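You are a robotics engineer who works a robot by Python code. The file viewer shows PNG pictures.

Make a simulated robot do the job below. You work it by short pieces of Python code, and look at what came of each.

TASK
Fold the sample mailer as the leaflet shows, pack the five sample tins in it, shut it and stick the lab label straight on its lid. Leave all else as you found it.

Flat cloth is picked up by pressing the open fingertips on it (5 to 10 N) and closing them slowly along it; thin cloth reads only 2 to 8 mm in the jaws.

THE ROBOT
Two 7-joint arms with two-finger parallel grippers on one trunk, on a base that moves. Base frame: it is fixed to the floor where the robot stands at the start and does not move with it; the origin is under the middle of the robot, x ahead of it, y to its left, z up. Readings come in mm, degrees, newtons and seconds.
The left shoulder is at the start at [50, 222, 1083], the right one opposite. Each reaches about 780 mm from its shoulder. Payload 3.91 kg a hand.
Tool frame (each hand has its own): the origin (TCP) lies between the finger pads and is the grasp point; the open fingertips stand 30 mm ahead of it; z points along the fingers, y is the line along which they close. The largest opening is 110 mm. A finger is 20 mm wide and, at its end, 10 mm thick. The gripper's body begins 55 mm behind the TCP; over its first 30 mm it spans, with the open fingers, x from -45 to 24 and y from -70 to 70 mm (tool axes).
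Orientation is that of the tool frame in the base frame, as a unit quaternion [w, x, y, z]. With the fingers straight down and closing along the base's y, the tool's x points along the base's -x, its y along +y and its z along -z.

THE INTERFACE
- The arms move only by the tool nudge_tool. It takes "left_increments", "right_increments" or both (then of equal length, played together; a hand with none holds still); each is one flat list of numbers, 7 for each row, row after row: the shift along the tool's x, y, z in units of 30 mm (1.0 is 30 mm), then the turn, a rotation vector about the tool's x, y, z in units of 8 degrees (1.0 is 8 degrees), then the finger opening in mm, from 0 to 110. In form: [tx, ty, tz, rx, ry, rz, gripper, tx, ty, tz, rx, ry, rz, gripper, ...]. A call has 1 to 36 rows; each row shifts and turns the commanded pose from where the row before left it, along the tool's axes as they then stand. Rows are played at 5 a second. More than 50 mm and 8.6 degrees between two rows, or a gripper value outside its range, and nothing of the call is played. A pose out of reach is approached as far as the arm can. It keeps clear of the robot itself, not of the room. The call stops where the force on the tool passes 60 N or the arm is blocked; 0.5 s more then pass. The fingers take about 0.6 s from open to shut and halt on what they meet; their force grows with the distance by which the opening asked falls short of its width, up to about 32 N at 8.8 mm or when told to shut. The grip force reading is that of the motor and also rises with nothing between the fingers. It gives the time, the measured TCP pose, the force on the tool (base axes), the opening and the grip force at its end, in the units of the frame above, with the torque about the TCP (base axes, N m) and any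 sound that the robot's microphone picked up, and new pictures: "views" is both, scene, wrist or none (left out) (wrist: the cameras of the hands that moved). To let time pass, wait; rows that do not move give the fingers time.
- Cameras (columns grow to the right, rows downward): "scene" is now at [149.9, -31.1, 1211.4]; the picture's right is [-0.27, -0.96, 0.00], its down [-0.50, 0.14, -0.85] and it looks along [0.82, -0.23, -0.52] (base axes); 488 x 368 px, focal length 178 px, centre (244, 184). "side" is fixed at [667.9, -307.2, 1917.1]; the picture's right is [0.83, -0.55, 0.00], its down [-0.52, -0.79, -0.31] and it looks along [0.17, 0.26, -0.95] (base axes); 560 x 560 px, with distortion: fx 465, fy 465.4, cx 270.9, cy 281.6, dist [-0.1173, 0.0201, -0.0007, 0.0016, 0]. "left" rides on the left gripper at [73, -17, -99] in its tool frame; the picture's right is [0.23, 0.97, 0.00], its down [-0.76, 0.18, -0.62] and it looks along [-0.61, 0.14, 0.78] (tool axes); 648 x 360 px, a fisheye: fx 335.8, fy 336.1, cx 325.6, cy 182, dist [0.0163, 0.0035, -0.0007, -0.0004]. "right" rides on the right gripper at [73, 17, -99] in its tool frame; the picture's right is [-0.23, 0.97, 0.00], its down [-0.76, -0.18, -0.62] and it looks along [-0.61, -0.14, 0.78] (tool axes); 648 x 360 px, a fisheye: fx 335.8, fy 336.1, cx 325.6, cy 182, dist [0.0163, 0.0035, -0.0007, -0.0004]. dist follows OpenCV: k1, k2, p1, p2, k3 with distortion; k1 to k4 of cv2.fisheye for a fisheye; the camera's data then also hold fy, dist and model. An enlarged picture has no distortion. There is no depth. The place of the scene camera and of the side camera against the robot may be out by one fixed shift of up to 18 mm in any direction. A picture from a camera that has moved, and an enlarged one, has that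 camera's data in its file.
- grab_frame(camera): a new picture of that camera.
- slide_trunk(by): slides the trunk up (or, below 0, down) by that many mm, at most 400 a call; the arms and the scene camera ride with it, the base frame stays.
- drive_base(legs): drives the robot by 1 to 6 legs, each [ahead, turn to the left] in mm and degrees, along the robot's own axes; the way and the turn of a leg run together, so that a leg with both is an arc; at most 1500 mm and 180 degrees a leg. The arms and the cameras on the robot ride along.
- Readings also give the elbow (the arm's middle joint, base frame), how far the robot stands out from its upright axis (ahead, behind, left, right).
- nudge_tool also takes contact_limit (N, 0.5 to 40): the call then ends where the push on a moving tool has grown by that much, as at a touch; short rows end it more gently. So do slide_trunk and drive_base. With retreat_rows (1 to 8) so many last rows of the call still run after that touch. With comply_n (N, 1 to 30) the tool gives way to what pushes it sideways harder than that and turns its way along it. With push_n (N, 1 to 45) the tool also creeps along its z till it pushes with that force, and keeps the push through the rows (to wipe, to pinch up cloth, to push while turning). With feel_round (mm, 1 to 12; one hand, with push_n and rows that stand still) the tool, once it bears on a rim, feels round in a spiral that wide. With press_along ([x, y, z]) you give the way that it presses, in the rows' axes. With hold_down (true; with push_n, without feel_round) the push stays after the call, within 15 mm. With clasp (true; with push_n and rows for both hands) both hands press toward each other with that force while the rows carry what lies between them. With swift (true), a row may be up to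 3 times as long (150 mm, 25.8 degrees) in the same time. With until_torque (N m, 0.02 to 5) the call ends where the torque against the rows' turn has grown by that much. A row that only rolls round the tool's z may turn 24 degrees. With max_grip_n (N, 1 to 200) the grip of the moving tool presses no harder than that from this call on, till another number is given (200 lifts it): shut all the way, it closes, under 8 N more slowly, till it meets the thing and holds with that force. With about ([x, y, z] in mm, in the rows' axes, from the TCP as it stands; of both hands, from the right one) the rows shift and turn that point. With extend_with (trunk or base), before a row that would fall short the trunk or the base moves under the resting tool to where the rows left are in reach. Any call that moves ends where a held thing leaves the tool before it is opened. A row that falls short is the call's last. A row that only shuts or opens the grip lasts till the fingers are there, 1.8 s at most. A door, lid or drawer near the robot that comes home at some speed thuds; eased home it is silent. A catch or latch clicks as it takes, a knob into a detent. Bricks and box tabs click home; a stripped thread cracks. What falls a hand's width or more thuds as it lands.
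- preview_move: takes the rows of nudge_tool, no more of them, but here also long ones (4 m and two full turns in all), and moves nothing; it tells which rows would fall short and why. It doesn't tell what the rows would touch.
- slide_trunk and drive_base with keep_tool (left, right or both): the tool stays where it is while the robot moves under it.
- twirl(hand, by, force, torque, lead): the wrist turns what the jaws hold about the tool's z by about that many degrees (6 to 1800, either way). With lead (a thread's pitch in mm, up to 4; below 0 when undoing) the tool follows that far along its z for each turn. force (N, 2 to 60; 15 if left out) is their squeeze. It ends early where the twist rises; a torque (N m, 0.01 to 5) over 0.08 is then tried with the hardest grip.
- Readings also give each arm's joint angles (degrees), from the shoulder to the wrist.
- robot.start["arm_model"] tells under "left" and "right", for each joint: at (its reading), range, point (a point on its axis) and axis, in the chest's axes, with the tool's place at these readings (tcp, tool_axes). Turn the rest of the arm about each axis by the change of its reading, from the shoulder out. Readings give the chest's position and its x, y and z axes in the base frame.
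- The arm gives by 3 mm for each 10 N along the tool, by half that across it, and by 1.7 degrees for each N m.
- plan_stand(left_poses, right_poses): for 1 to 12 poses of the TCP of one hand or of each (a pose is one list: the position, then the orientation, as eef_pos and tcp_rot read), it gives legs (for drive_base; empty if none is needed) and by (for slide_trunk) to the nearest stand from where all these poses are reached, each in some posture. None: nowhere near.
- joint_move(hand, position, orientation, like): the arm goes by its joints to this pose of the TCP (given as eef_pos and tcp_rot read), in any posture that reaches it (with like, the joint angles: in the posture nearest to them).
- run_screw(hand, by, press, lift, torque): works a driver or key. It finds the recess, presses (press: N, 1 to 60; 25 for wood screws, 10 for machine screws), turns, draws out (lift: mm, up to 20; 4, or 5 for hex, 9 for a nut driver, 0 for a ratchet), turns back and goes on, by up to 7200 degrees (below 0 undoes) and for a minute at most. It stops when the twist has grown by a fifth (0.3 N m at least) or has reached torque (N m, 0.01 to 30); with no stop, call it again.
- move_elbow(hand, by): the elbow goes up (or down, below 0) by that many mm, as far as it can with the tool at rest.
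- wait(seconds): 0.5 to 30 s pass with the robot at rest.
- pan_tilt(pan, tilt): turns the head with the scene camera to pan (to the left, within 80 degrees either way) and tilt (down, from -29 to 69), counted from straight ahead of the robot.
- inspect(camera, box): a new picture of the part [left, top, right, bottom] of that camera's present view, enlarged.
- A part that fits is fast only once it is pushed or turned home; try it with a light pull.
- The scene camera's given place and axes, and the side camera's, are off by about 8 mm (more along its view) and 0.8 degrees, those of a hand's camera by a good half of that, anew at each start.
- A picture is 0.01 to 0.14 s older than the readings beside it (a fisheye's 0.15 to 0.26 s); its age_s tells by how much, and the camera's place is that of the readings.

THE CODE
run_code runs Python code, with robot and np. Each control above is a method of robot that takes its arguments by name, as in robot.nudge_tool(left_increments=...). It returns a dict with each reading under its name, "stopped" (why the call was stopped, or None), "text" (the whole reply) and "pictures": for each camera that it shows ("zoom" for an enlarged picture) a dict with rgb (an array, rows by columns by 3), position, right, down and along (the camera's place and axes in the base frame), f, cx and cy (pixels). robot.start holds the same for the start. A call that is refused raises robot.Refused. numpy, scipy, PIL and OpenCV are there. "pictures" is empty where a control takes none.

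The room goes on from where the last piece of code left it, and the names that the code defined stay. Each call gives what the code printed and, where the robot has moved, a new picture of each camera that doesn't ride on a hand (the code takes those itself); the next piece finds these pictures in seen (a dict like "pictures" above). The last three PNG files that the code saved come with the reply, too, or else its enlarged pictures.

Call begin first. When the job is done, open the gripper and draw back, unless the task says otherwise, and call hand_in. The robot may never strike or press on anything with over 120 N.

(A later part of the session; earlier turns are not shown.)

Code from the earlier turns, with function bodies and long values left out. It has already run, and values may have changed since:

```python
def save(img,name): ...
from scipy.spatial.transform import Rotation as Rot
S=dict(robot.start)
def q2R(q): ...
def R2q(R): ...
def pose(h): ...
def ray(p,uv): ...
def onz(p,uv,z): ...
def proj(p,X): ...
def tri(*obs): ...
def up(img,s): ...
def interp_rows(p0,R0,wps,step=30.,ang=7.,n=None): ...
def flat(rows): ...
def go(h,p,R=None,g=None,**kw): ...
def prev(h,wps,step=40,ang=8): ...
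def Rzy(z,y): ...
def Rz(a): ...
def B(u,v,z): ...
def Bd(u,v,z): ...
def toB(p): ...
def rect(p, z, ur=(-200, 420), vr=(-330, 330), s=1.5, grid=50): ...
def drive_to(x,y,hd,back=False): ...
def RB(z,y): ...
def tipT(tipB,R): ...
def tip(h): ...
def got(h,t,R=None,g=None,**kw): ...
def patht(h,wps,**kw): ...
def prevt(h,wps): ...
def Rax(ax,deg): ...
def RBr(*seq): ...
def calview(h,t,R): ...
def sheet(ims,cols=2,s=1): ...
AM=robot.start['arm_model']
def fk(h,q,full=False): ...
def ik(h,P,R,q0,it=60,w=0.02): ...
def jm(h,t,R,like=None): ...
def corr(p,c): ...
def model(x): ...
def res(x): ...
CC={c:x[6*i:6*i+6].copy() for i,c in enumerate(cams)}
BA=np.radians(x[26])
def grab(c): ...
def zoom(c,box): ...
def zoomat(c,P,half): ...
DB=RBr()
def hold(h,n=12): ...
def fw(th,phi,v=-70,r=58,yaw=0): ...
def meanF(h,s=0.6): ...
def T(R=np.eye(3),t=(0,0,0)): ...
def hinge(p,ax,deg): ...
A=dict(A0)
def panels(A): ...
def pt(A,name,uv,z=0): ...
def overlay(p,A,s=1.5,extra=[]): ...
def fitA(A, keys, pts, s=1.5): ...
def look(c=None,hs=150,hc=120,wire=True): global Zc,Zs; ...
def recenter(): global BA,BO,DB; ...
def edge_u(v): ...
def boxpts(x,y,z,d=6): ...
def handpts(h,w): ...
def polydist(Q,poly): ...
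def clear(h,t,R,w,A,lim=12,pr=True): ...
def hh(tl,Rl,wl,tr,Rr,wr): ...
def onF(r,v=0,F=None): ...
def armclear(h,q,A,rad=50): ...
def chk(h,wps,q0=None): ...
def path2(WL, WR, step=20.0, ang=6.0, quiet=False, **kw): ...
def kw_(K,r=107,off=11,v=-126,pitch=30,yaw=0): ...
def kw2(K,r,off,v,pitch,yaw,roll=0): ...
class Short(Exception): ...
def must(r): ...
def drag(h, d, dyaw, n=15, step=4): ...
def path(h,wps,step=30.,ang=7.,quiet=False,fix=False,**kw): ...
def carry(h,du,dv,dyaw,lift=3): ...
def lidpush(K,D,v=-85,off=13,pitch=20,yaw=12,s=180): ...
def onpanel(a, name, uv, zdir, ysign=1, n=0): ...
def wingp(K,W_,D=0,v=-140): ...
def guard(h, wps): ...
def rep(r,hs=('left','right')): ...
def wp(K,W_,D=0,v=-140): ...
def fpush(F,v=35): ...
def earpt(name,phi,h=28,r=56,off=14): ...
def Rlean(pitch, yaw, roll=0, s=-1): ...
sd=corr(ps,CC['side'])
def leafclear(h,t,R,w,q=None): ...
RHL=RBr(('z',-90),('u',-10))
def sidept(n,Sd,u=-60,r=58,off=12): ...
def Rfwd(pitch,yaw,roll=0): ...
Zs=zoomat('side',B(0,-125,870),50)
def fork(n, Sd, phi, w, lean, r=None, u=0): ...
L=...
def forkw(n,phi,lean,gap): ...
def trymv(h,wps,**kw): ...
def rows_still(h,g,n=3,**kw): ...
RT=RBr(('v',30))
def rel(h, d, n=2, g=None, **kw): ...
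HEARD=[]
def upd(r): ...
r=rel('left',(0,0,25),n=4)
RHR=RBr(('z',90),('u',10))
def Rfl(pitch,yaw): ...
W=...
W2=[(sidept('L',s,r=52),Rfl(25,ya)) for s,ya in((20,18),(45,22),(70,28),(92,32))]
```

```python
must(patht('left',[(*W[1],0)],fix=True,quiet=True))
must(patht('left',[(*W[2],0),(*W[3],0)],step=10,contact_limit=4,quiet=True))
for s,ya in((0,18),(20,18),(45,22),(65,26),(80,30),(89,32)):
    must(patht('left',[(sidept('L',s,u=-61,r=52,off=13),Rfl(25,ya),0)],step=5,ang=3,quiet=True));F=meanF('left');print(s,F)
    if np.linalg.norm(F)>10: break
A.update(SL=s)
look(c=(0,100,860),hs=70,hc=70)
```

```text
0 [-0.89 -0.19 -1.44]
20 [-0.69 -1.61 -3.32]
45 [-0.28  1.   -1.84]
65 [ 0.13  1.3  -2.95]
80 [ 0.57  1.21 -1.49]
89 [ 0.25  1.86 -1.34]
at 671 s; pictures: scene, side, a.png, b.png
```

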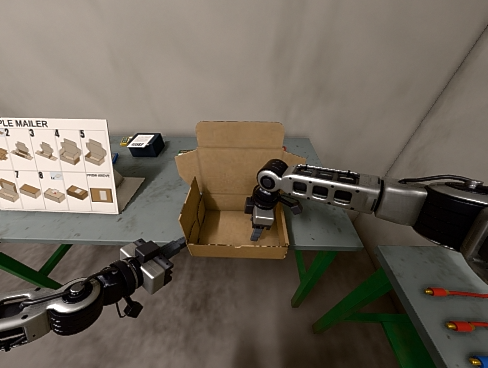

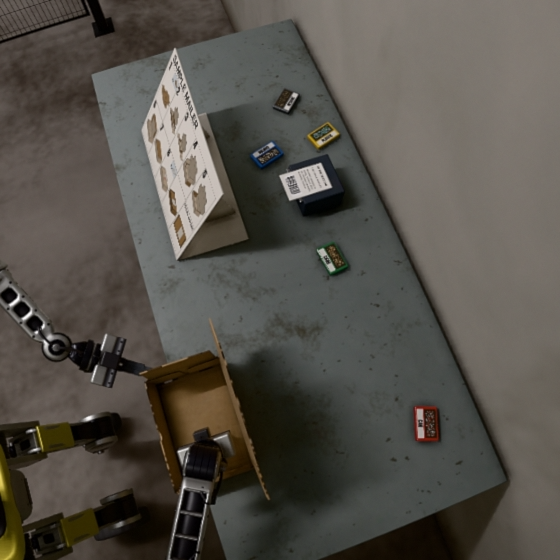

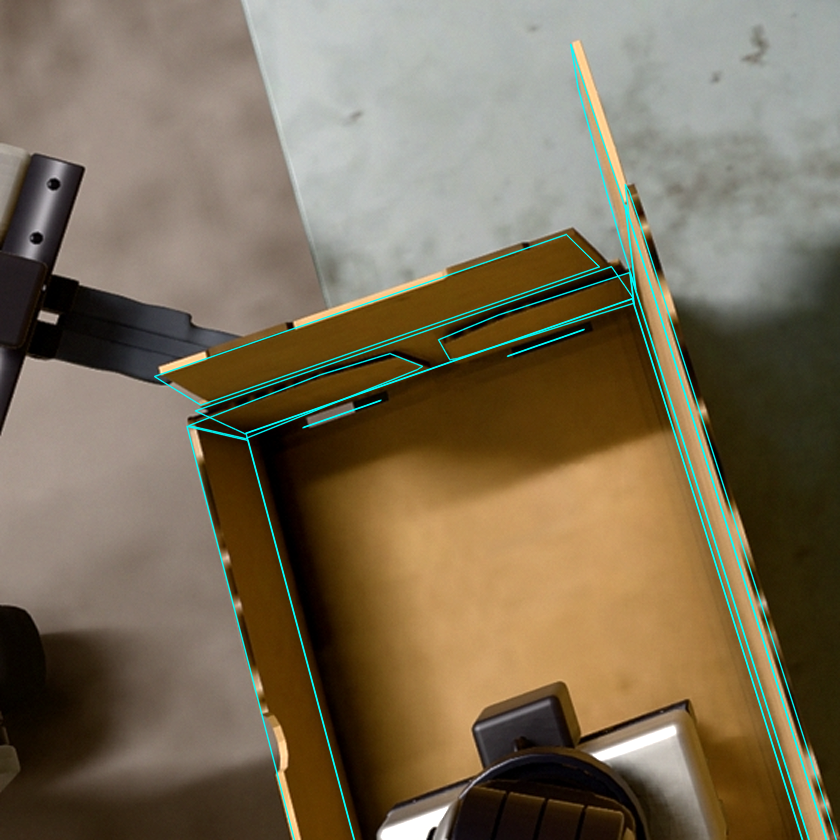

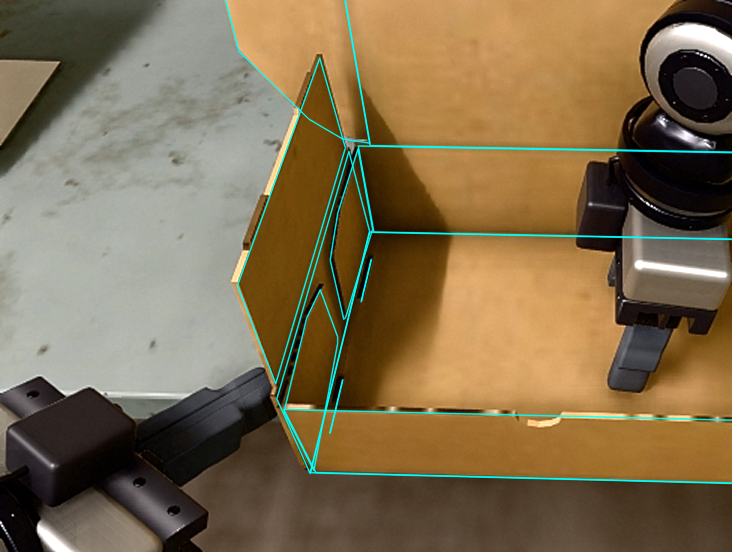

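```python
fitA(A,['du','dv','yaw'],[(Zs,'base',(43.5,120.5),(553,338)),(Zs,'base',(-43.5,120.5),(345,409))]);A['yaw']=-0.3;A['du']=2;A['dv']=1;recenter()
must(patht('left',[(sidept('L',s,r=52,off=13),Rfl(25,30),0) for s in(80,68,55)],step=4,quiet=True))
W=[((-95,215,850),Rfl(30,28)),((-75,275,870),Rfl(60,15)),((-10,290,915),DB),(fork('L',58,0,60,14)[0]+[0,10,0],fork('L',58,0,60,14)[1])]
A['SL']=63
for w in W: clear('left',*w,60,A);print(leafclear('left',*w,60))
guard('left',W)
must(patht('left',[(*W[0],0),(*W[1],30),(*W[2],60),(*W[3],60)],fix=True))
for l in L[1:]:
    must(trymv('left',[fork('L',*l)],step=4,ang=3,quiet=True));F=meanF('left');print(l,F)
    if np.linalg.norm(F)>12: break
A.update(SL=90,ML=l[1]/2,IL=l[1]/2)
look(c=(0,100,870),hs=70,hc=70)
```

```text
{'du': 2.2, 'dv': 1.0, 'yaw': -0.2} res [-1.4  0.2  1.3 -0.2]
BO [ 545.77 -205.62    0.  ] BA -14.5 table edge u at v=250,0,-250: [-43, -41, -39]
   clear left [-95 215 850] []
214
   clear left [-75 275 870] []
167
   clear left [-10 290 915] []
124
   clear left [  0. 253. 914.] []
117
   [-95 215 850] [ 31  81 -85 127 -45 -25 107] e 0 elb [-400.  491. 1133.]
   [-75 275 870] [ 60  81 -87 128  48 -48  43] e 0 elb [-378.  492. 1155.]
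   [-10 290 915] [ 77  56 -81  94  82 -88  36] e 0 elb [-255.  441. 1148.]
   [  0. 253. 914.] [ 73  56 -77  90  93 -81  30] e 0 elb [-256.  440. 1138.]
   margins [93 63 57 13 71 27 65] min elbow z 1098
 left tip=[ -0.3 252.7 914.2] z=[ 0.   -0.24 -0.97] y=[ 0.    0.97 -0.24] F=[ 0.   0.2 -0.6] w=60.0 g=0.1 J=[72, 55, -76, 90, 92, -82, 31] elb=[-254.  439. 1134.]
(75, 0, 60, 14) [0.41 0.98 0.57]
(90, 0, 60, 14) [0.28 0.46 0.03]
(90, 15, 60, 14) [ 0.78  1.13 -0.48]
(90, 30, 60, 14) [-0.39  1.41  0.84]
(90, 45, 62, 12) [1.12 2.47 0.18]
(90, 60, 66, 12) [0.73 0.19 2.53]
(90, 75, 70, 12) [-0.88 -0.64  2.08]
(90, 90, 70, 10) [-1.01 -0.78  2.36]
(90, 105, 66, 10) [ 1.38 -1.18  1.81]
at 697 s; pictures: scene, side, a.png, b.png
```

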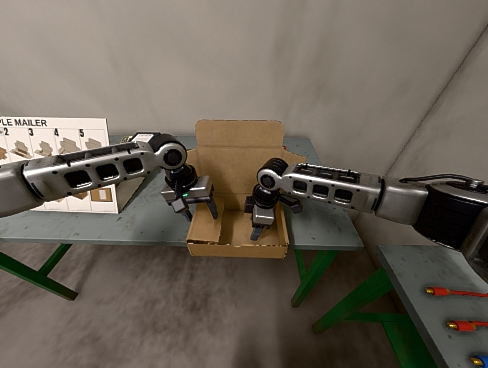

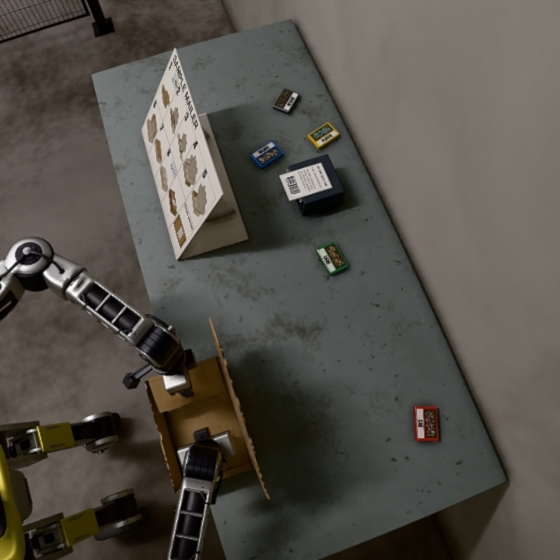

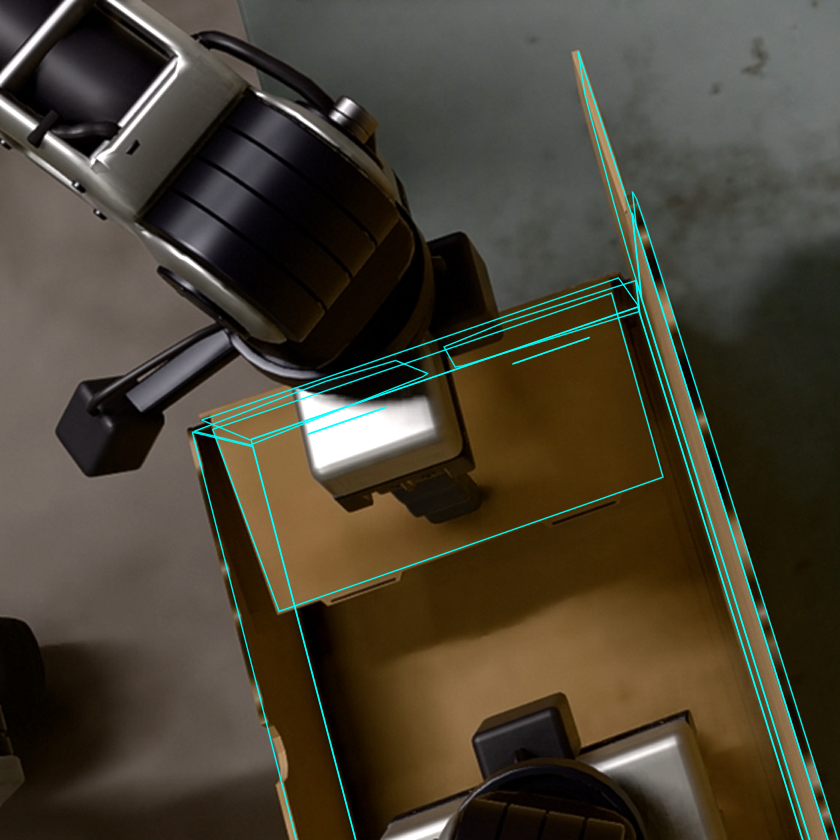

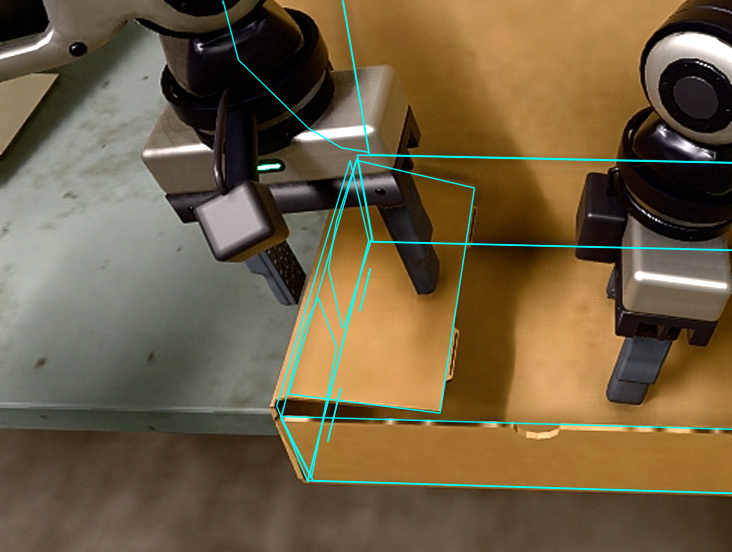

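```python
for ph,le,gp in((120,7,3),(133,4,2),(143,3,1.8),(152,2,1.8),(161,1,1.8),(169,0,1.8),(176,0,1.8)):
    wpt=forkw('L',ph,le,gp)
    r=trymv('left',[wpt],step=3,ang=3,quiet=True)
    F=meanF('left');print(ph,np.round(wpt[0]),wpt[2],F,S['left_width'],S['left_grip_force'])
    if np.linalg.norm(F)>14: raise Short()
trymv('left',[((0,124,825),DB,10,3)],step=2)
A.update(ML=70,IL=110)
Zc=zoomat('scene',B(-60,120,850),28);save(overlay(Zc,None),'b.png')
guard('left',[((-25,120,836),RBr(('v',12))),((-55,120,840),RT)])
```

```text
120 [  0. 102. 853.] 56.8 [ 1.18 -0.58  1.58] 56.5 0.2
133 [ -0. 105. 844.] 49.1 [-0.78 -0.8   2.21] 49.6 0.7
143 [ -0. 108. 838.] 42.5 [ 0.14 -1.26  1.89] 42.9 0.5
152 [ -0. 111. 834.] 35.9 [ 0.37 -1.61  1.74] 36.0 0.3
161 [ -0. 115. 830.] 28.6 [-0.44 -1.86  1.49] 31.8 0.5
169 [ -0. 118. 828.] 21.7 [ 1.33 -3.39  1.38] 23.4 5.7
176 [ -0. 122. 826.] 15.4 [  3.97 -10.04   7.13] 19.6 16.3
 left tip=[  1.4 118.7 830.2] z=[ 0.   -0.02 -1.  ] y=[-0.    1.   -0.02] F=[  3.2 -14.1  13.5] w=18.1 g=28.9 J=[72, 31, -90, 87, 75, -79, 55] elb=[-175.  344. 1105.]
   [-25 120 836] [ 72  28 -89  81  85 -88  51] e 0 elb [-169.  331. 1105.]
   [-55 120 840] [  71   22  -89   68   97 -100   44] e 0 elb [-159.  303. 1096.]
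   margins [ 98  45  58  60  67  15 119] min elbow z 1096
at 709 s; pictures: scene, side, b.png
```

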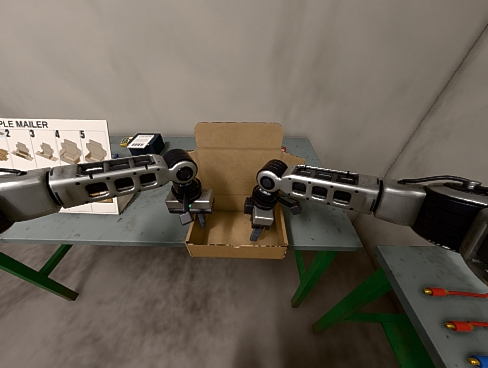

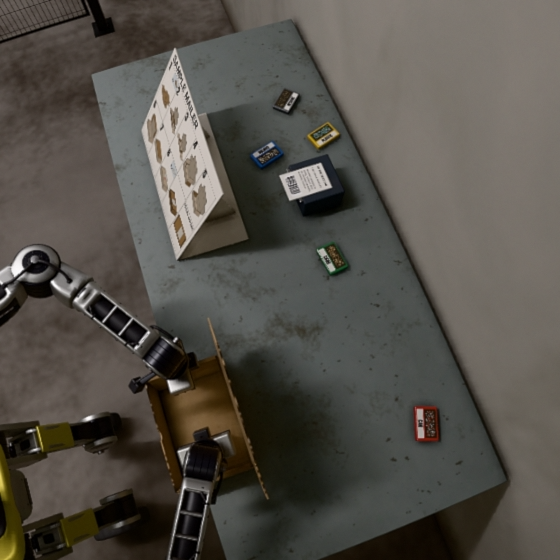

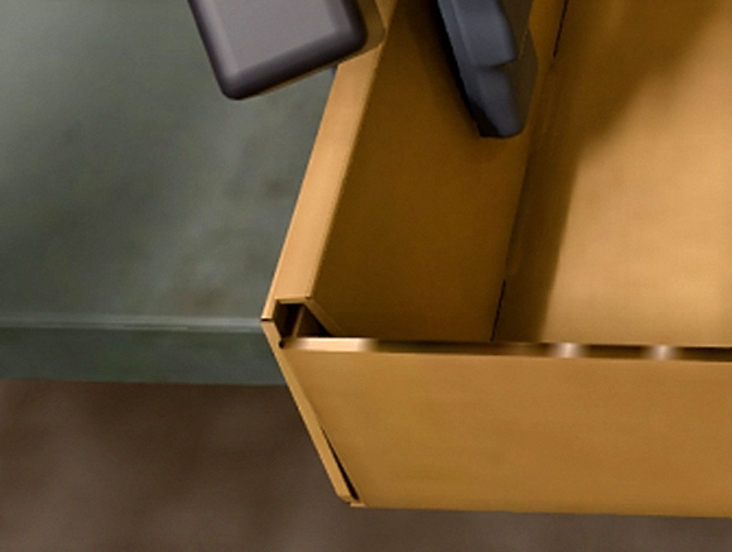

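```python
n0=len(HEARD)
for i in range(6):
    r=rel('left',(0,-0.5 if i<3 else 0,2));F=meanF('left',0.5);print(np.round(tip('left'),1),F,S['left_width'],S['left_grip_force'],r['stopped'])
    if S['left_width']<12 or F[2]<-8: break
Zc=zoomat('scene',B(-40,120,840),34);save(overlay(Zc,None),'b.png')
Zr=grab('left');save(overlay(Zr,None),'c.png')
```

```text
[ -0.8 120.7 829.9] [  3.58 -13.49   9.73] 17.3 26.8 None
[  0.1 121.  831.2] [  1.81 -10.86   6.79] 15.8 17.4 None
[  0.1 121.1 831.2] [ 4.26 -8.58  4.77] 15.7 17.9 None
[ -0.1 123.6 830.6] [ 5.13 -7.28  0.81] 13.8 14.0 None
[ -0.2 124.9 831.4] [ 3.21 -7.97 -3.87] 11.8 7.2 None
at 716 s; pictures: scene, side, b.png, c.png
```

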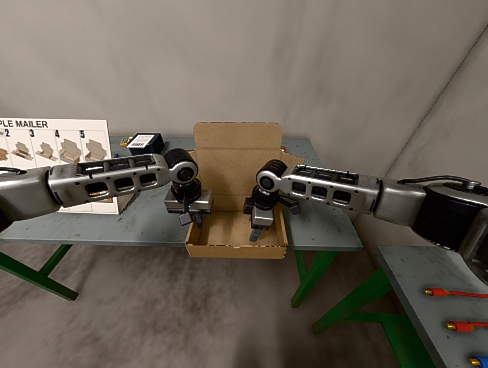

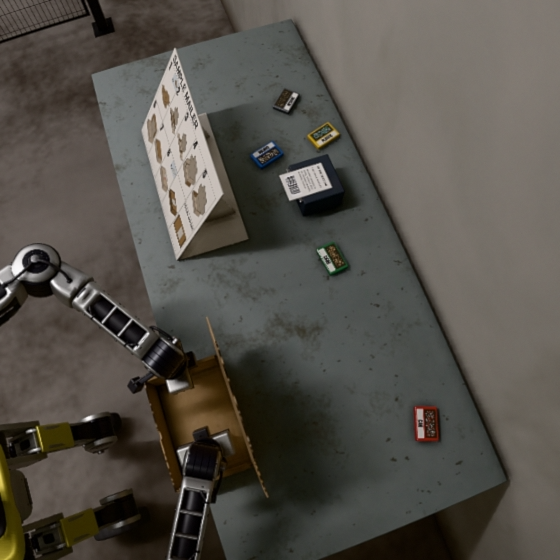

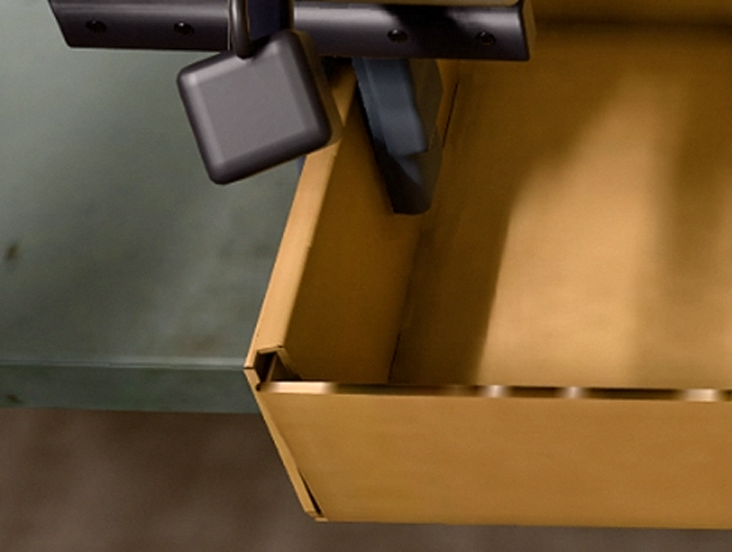

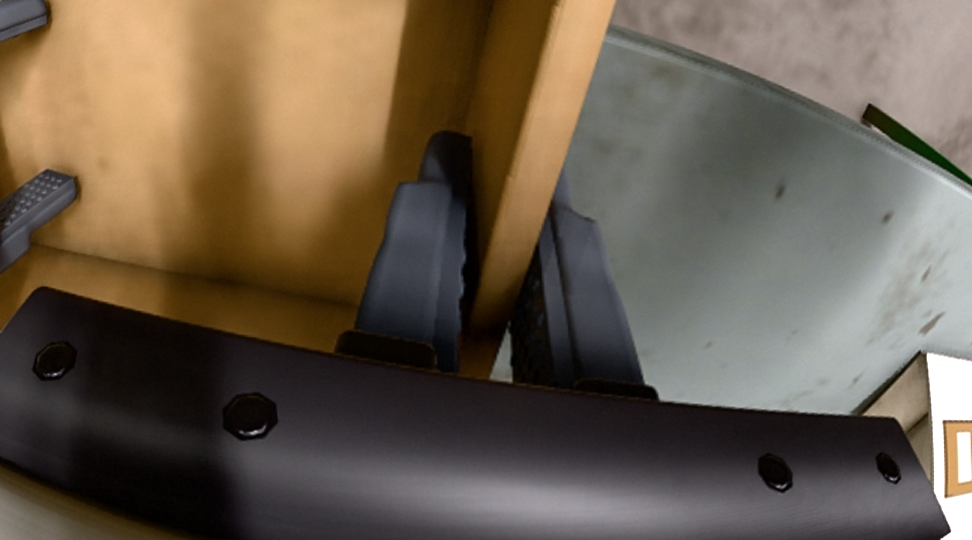

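```python
rows_still('left',6,4)
if len(HEARD)==n0:
    for i in range(7):
        r=rel('left',(0,-0.4,-2));F=meanF('left',0.5);print(np.round(tip('left'),1),F,S['left_width'],S['left_grip_force'],r['stopped'])
        if len(HEARD)>n0 or F[2]>18: break
Zc=zoomat('scene',B(-40,120,840),34);save(overlay(Zc,None),'b.png')
```

```text
left tip=[ -1.1 125.9 831.7] z=[ 0.    0.02 -1.  ] y=[-0.    1.    0.02] F=[ 3.1 -6.2 -3.6] w=9.2 g=11.9 J=[72, 31, -90, 88, 74, -81, 56] elb=[-174.  346. 1104.]
[ -1.1 125.9 831.7] [ 2.27 -4.99  1.99] 9.2 11.2 None
[ -1.  125.8 831.5] [ 1.43 -3.09  6.85] 9.2 11.0 None
[ -1.6 125.1 829.7] [-2.55 -1.12 10.78] 9.3 11.7 None
  SOUND: heard: click, click
[ -1.6 125.  829.4] [-0.34 -2.45 12.42] 9.3 11.5 None
at 721 s; pictures: scene, side, b.png
```

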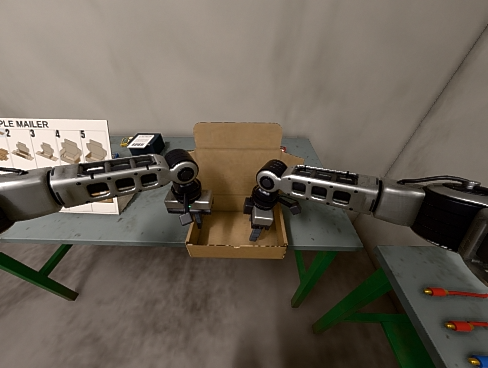

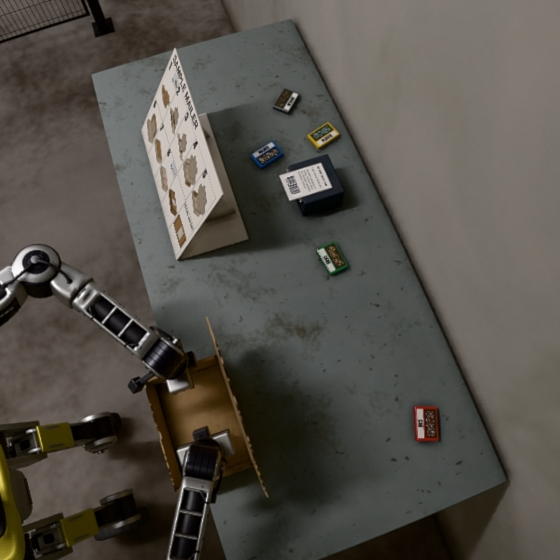

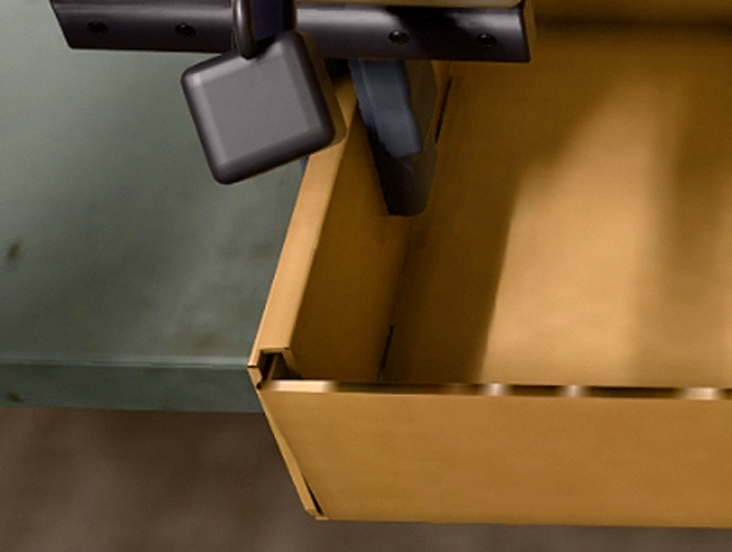

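```python
r=rel('left',(0,0,4));
r=rel('right',(0,0,25),n=4)
must(patht('right',[((8,-52,915),RHR,60),((-20,-200,950),RBr(('z',30),('u',10)),60)],quiet=True,fix=True))
rows_still('left',0,3)
r=rel('left',(70,0,1),n=10);rep(r,('left',))
rows_still('left',34,3)
t=tip('left');must(patht('left',[(t+[0,0,80],None,34),((0,230,950),RBr(('u',-10)),60)],step=15,quiet=True))
A.update(du=69,dv=1,ML=90,IL=90,K=87,F=88,KL=90,FL=90)
look(c=(70,0,860),hs=100,hc=80)
```

```text
 left tip=[ -1.8 126.9 829.8] z=[-0.    0.01 -1.  ] y=[-0.    1.    0.01] F=[-0.5 -2.2  6.1] w=8.8 g=31.1 J=[72, 31, -90, 88, 74, -81, 56] elb=[-177.  348. 1105.]
 left tip=[ 69.2 127.9 830.2] z=[-0.    0.02 -1.  ] y=[0.01 1.   0.02] F=[-1.2  0.2  5.3] w=8.8 g=31.8 J=[73, 22, -88, 65, 77, -80, 42] elb=[-154.  299. 1104.]
 left tip=[ 66.4 128.3 830.8] z=[-0.    0.03 -1.  ] y=[0.01 1.   0.03] F=[-0.1  0.2 -1.3] w=33.8 g=0.0 J=[73, 21, -88, 66, 76, -81, 43] elb=[-151.  301. 1109.]
at 736 s; pictures: scene, side, a.png, b.png
```

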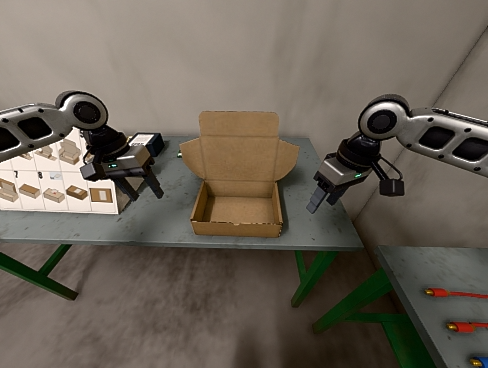

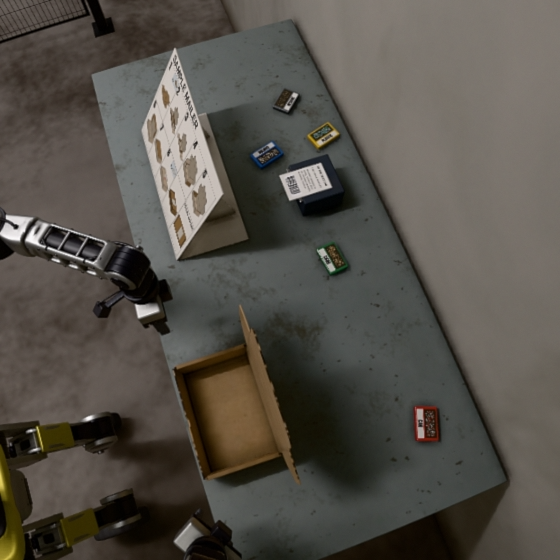

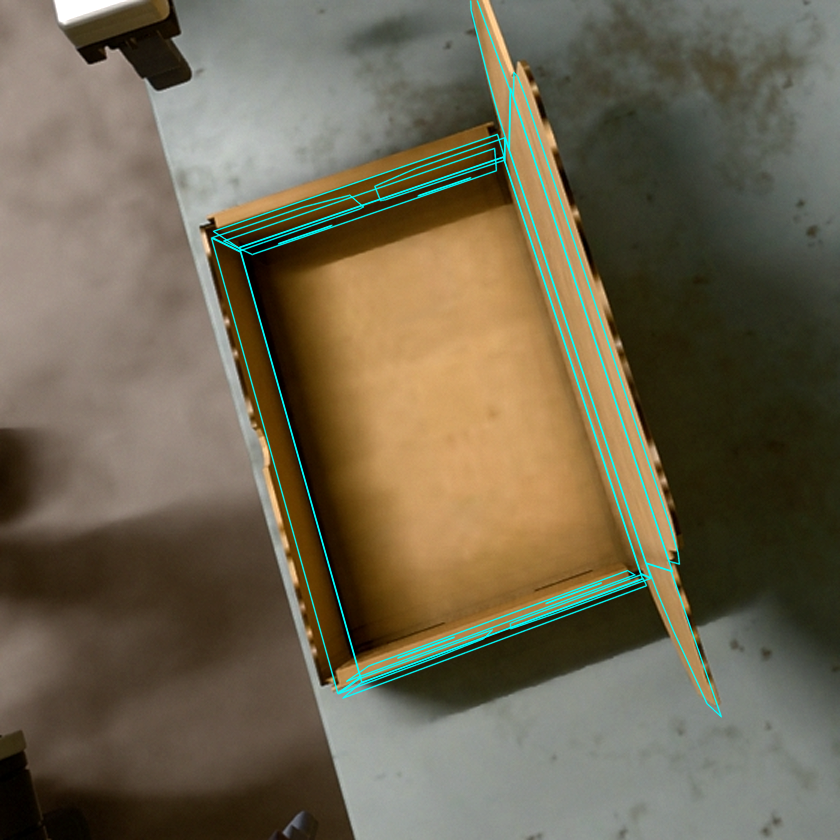

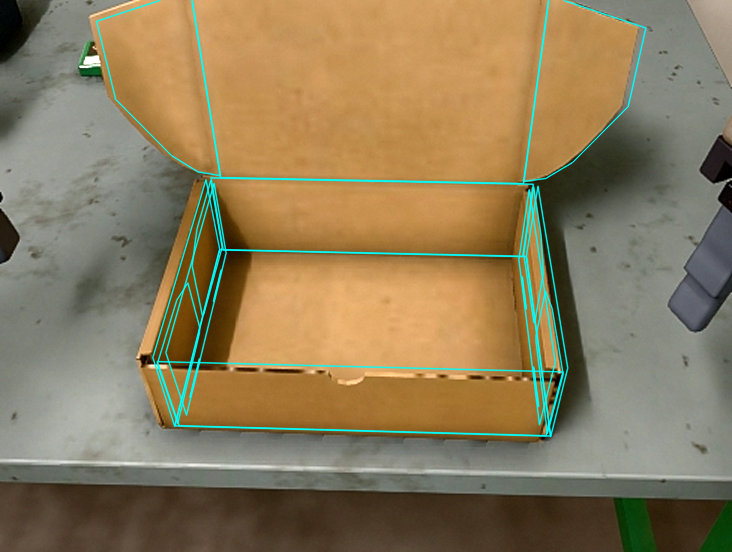

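```python
fitA(A,['du','dv','yaw','F','K'],[(Zs,'F',(-157.5,-123),(322,685)),(Zs,'F',(-157.5,123),(204,229)),(Zs,'base',(43.5,-118.5),(563,581)),(Zc,'F',(-157.5,-123),(556,379)),(Zc,'F',(-157.5,123),(143,366)),(Zc,'base',(-82.5,-126),(547,438)),(Zc,'base',(-82.5,126),(165,428)),(Zc,'WL',(288,182),(89,17)),(Zs,'WR',(288,-182),(718,709))])
recenter()
Za=zoom('side',[235,75,365,205]);Zb=zoom('side',[300,225,370,295]);Zd=zoom('side',[392,390,462,460])
def rectz(p,z,c,h,s=3): return rect(p,z,(int(c[0]-h),int(c[0]+h)),(int(c[1]-h),int(c[1]+h)),s,grid=25)
TP={n:toB(onz(sd,uv,818)) for n,uv in dict(red=(426,424),green=(333,259),blue=(266,154),yellow=(323,135),grey=(287,101)).items()}
print(TP)
save(sheet([rectz(p,818,TP[n],60) for n,p in(('red',Zd),('green',Zb),('blue',Za),('yellow',Za),('grey',Za))],3),'a.png')
Zt=zoomat('scene',B(*TP['green']),25);save(overlay(Zt,None),'b.png')
```

```text
{'du': 66.6, 'dv': 6.1, 'yaw': -0.5, 'F': 86.3, 'K': 85.8} res [ 0.8 -0.  -1.3  0.3  0.3  1.2 -1.5  0.3  1.9 -0.2 -3.4  1.4  0.2 -0.9  1.7  1.  -0.3 -1.6]
BO [ 611.77 -216.4     0.  ] BA -15.0 table edge u at v=250,0,-250: [-111, -108, -104]
{'red': array([ 423.31, -174.89,  818.  ]), 'green': array([361.93, 275.24, 818.  ]), 'blue': array([298.21, 624.2 , 818.  ]), 'yellow': array([470.39, 633.35, 818.  ]), 'grey': array([413.27, 777.74, 818.  ])}
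at 736 s; pictures: a.png, b.png
```

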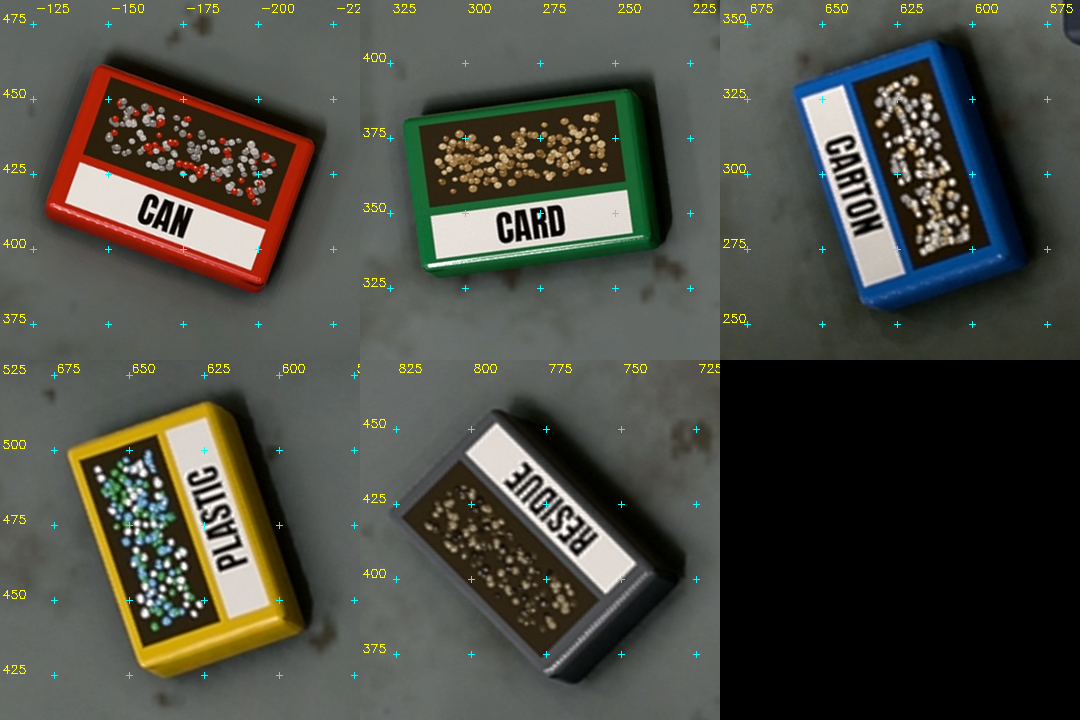

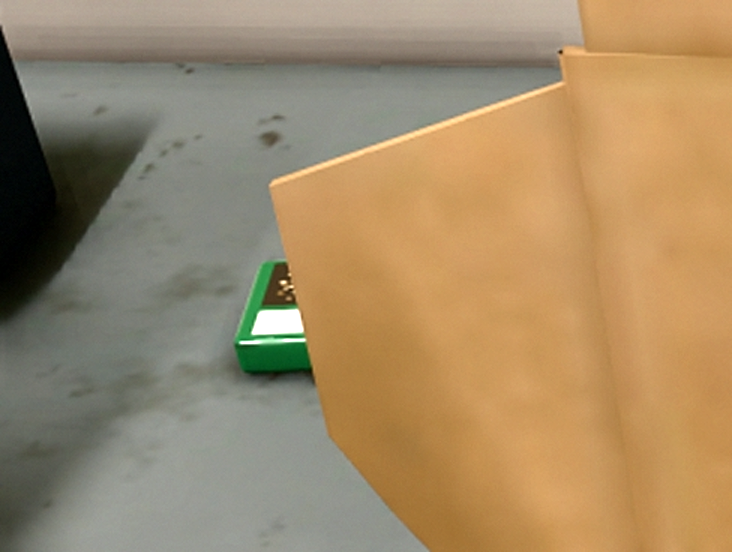

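```python
TIN={'red':((424.3,-174.4),(-27,-71)),'green':((361,279),(10,-77)),'blue':((301,624),(-72,-23)),'yellow':((472,634),(-71,-25)),'grey':((412,783),(-55,-53))}
TW={n:(B(*c,809),Bd(*d,0)/np.hypot(*d)) for n,(c,d) in TIN.items()}
print(toB(S['chest position']))
Zp=zoom('side',[0,380,180,560]);save(overlay(Zp,None),'a.png')
for n,uv in dict(tFL=(92,75),tBL=(292,19),tBR=(508,482)).items(): print(n,toB(onz(sd,uv,800)))
r=upd(robot.pan_tilt(pan=0,tilt=69));Ph=corr(r['pictures']['scene'],CC['scene']);save(up(Ph['rgb'],1.5),'b.png')
r=upd(robot.pan_tilt(pan=70,tilt=35));Pq=corr(r['pictures']['scene'],CC['scene']);save(up(Pq['rgb'],2),'c.png')
```

```text
[-529.19  -35.71 1185.6 ]
tFL [-119.44 1093.28  800.  ]
tBL [ 545.11 1104.    800.  ]
tBR [ 561.56 -366.69  800.  ]
at 739 s; pictures: scene, side, a.png, b.png, c.png
```

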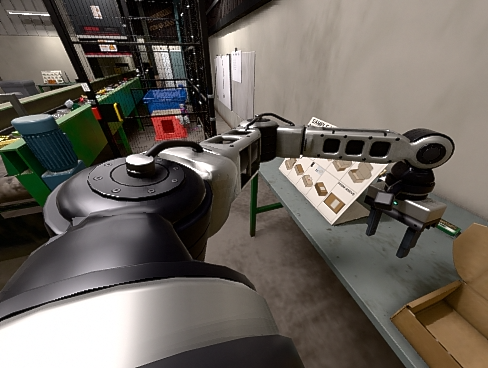

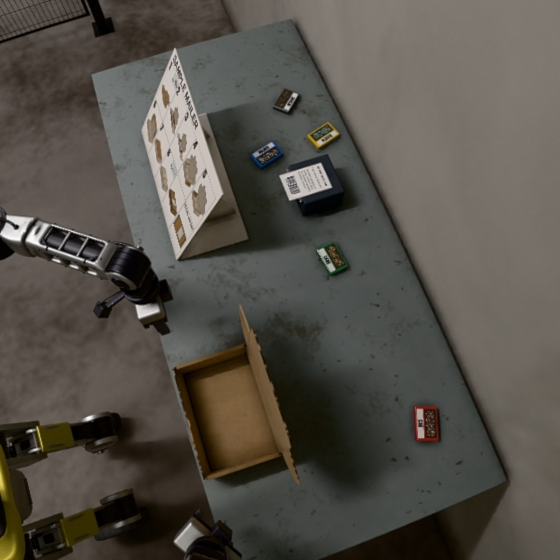

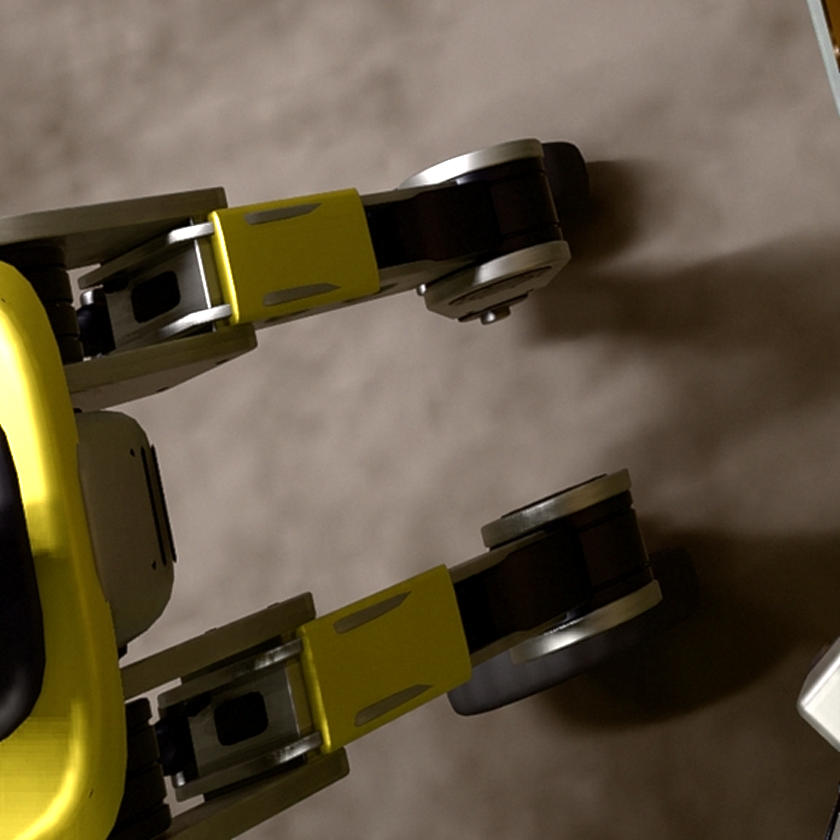

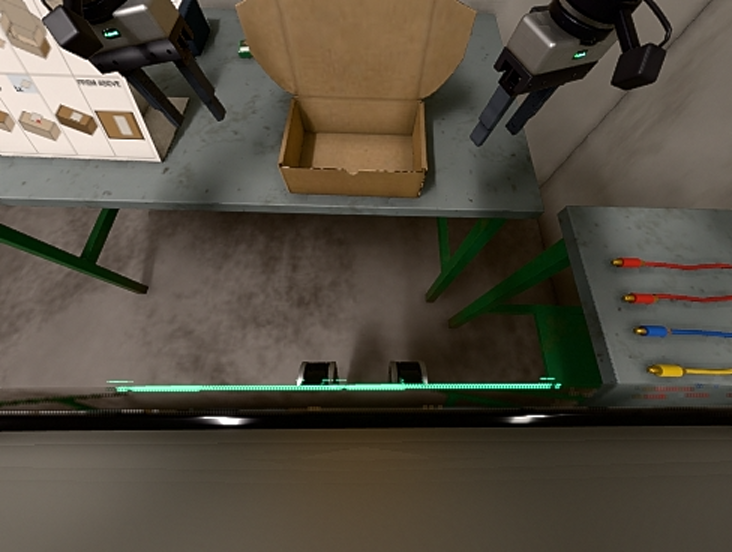

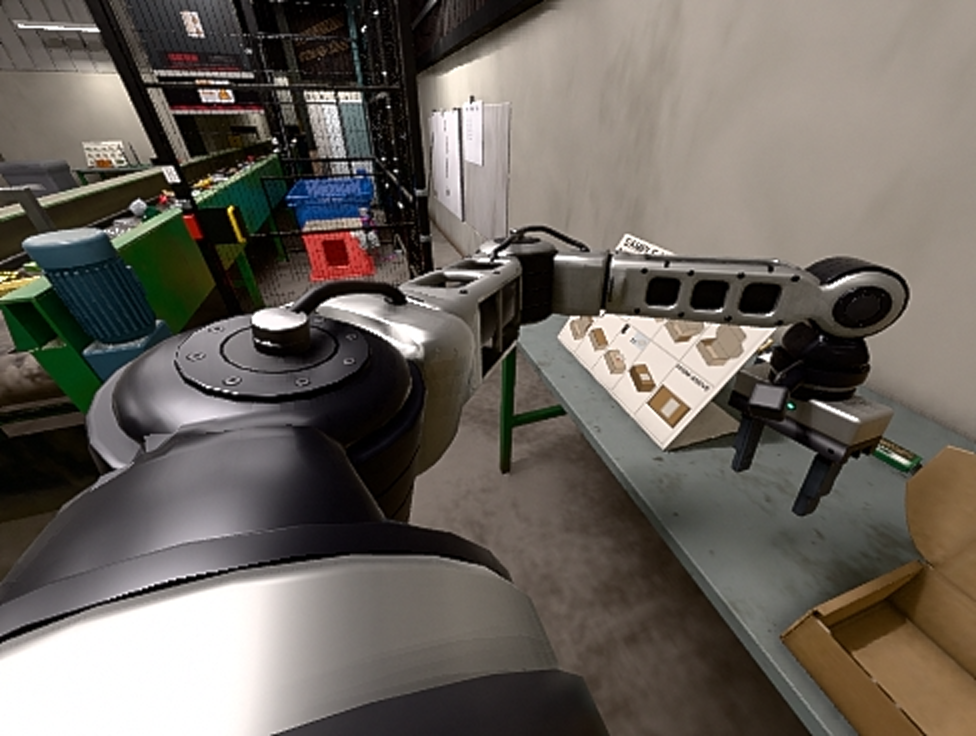

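```python
upd(robot.pan_tilt(pan=0,tilt=40))
def hd(): return S['robot x, y, heading'][2]
def RF(x,y,z):
    X,Y,h=S['robot x, y, heading'];return toB(np.array([X,Y,0])+Rz(np.radians(h))@np.array([x,y,z],float))
def RFR(*seq): return Rz(np.radians(hd())-BA)@RBr(*seq)
PL=lambda:(RF(270,290,930),RFR(('z',-20)));PR=lambda:(RF(270,-250,950),RFR(('z',20)))
guard('left',[PL()]);guard('right',[PR()])
must(patht('left',[(*PL(),100)]));must(patht('right',[(*PR(),100)]))
r=upd(robot.drive_base(legs=[[130,0]]));print(r['stopped'],S['t'],toB(S['chest position']))
r=upd(robot.drive_base(legs=[[70,0]],contact_limit=10));print(r['stopped'],S['t'],toB(S['chest position']),S['robot x, y, heading']);rep(r)
```

```text
[-273.  268.  930.] [ 72  86 -81 141  82 -85  36] e 0 elb [-462.  485. 1175.]
   margins [ 93  61  66   3  74  27 133] min elbow z 1149
   [-248. -271.  950.] [ 73  76 -77 143  85 -92  47] e 2 elb [-366. -534. 1164.]
   margins [ 95  71  70   1  77  23 125] min elbow z 1143
 left tip=[-274.9  269.   933.6] z=[ 0.01 -0.   -1.  ] y=[ 0.3   0.95 -0.  ] F=[-0.2 -0.4  0.5] w=99.9 g=0.1 J=[70, 86, -79, 141, 82, -85, 36] elb=[-464.  485. 1178.]
 right tip=[-247.1 -268.8  951.7] z=[-0.  0. -1.] y=[-0.38  0.92  0.  ] F=[-0.4  0.4  0.3] w=99.6 g=0.2 J=[72, 75, -75, 143, 85, -92, 48] elb=[-363. -533. 1162.]
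None 746.2 [-402.1   -28.96 1188.2 ]
None 748.4 [-332.21  -24.71 1187.3 ] [283.2, -153.3, -12.2]
 left tip=[-77.1 279.3 933.4] z=[ 0. -0. -1.] y=[ 0.29  0.96 -0.  ] F=[ 0.5 -0.6  0.8] w=99.9 g=0.1 J=[70, 86, -79, 141, 82, -86, 36] elb=[-267.  496. 1177.]
 right tip=[ -47.4 -258.6  953.1] z=[-0.  0. -1.] y=[-0.39  0.92  0.  ] F=[ 0.2 -0.5  0.9] w=99.6 g=0.0 J=[72, 75, -74, 143, 86, -92, 47] elb=[-164. -523. 1162.]
at 748 s; pictures: scene, side
```

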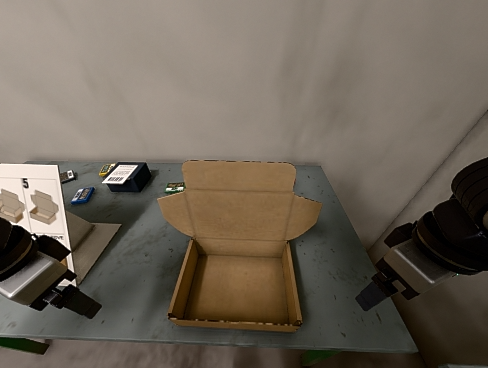

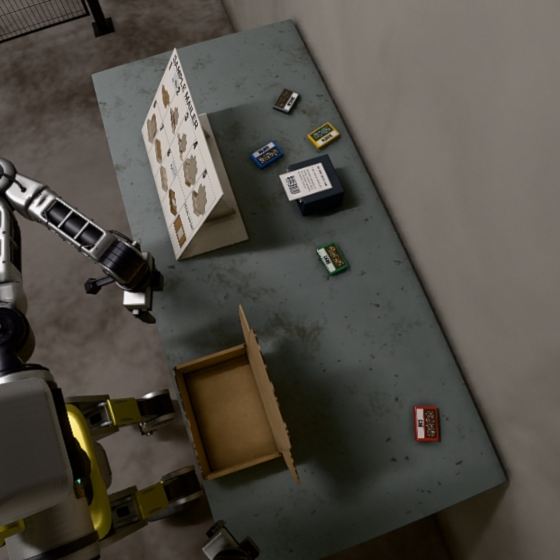

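```python
def guard(h,wps,w=100,pr=True):
    q=np.array(S[h+'_joint angles'],float);rg=np.array(AM[h]['range']);p0,R0=pose(h);worst=np.full(7,999.);ez=9999;lf=999;bx=999;eu=-999
    P_=panels(A)
    for wp_ in wps:
        P,R=tipT(wp_[0],wp_[1]),wp_[1];rv=Rot.from_matrix(R0.T@R).as_rotvec();n=int(max(np.linalg.norm(P-p0)/25,np.linalg.norm(rv)/0.15))+1
        for i in range(1,n+1):
            Pi,Ri=p0+(P-p0)*i/n,R0@Rot.from_rotvec(rv*i/n).as_matrix();q[3]=max(q[3],12)
            q,e,a,pts=ik(h,Pi,Ri,q,it=7)
            worst=np.minimum(worst,np.minimum(q-rg[:,0],rg[:,1]-q));ez=min(ez,pts[3][2]);eu=max(eu,toB(pts[3])[0])
            lf=min(lf,leafclear(h,toB(Pi+30*Ri[:,2]),Ri,w,q))
            X=np.array([toB(p_) for p_ in np.linspace(pts[3],pts[5],15)])
            bx=min(bx,min(polydist((X-M[:3,3])@M[:3,:3],poly).min()-50 for k,(M,poly) in P_.items() if k in('D','T','WL','WR')))
        p0,R0=P,R
        if pr: print('  ',np.round(wp_[0]),np.round(q).astype(int),'e',round(e),'elb',np.round(toB(pts[3])))
    print('   margins',np.round(worst).astype(int),'min elbow z',round(ez),'max elbow u',round(eu),'leaflet',lf,'forearm-lid',round(bx))
r=upd(robot.slide_trunk(by=-45));print(toB(S['chest position']))
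def tinR(n,pitch,across='long',toward=(1,0)):
    d=TW[n][1]@Rz(BA);a=np.array([-d[1],d[0],0]) if across=='long' else d.copy()
    if a[:2]@np.array(toward)<0: a=-a
    return Rfwd(pitch,np.degrees(np.arctan2(a[1],a[0]))),a
Rg,a=tinR('green',55);cg=toB(TW['green'][0]);print(a,cg)
W=[((40,285,930),RBr(('v',-5))),((200,290,920),Rfwd(65,3)),(cg-a*25+[0,0,65],Rg),(cg+a*4,Rg)]
guard('left',W)
for w in W: clear('left',*w,100,A,lim=25)
```

```text
[-331.83  -25.74 1141.8 ]
[0.99 0.13 0.  ] [361. 279. 809.]
   [ 40 285 930] [ 78  71 -75 120  85 -92  46] e 0 elb [-192.  479. 1123.]
   [200 290 920] [ 76  57 -76  99  66 -75  43] e 0 elb [-132.  447. 1104.]
   [336. 276. 874.] [ 74  35 -78  65  55 -58  40] e 0 elb [ -56.  367. 1075.]
   [365. 280. 809.] [ 70  25 -78  44  57 -47  31] e 0 elb [ -37.  320. 1050.]
   margins [ 92  48  69   6  79  23 126] min elbow z 1050 max elbow u -37 leaflet 42 forearm-lid 57
   clear left [ 40 285 930] []
   clear left [200 290 920] []
   clear left [336. 276. 874.] []
   clear left [365. 280. 809.] [('fing', 'table', 3)]
at 750 s; pictures: scene, side
```

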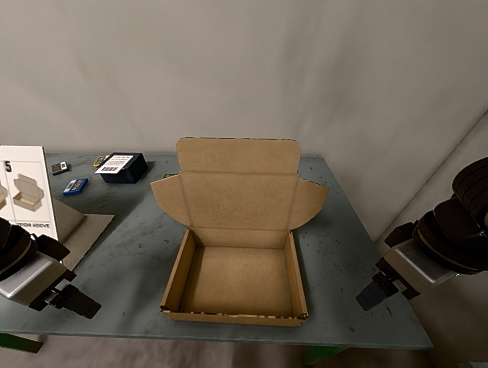

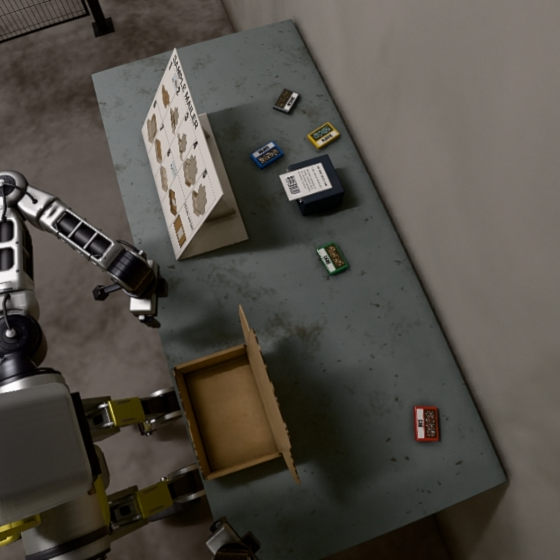

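```python
Zl=zoom('side',[265,140,355,230]);Zk=zoomat('scene',B(350,440,860),34)
save(overlay(Zl,None),'a.png');save(overlay(Zk,None),'b.png')
```

```text
at 750 s; pictures: a.png, b.png
```

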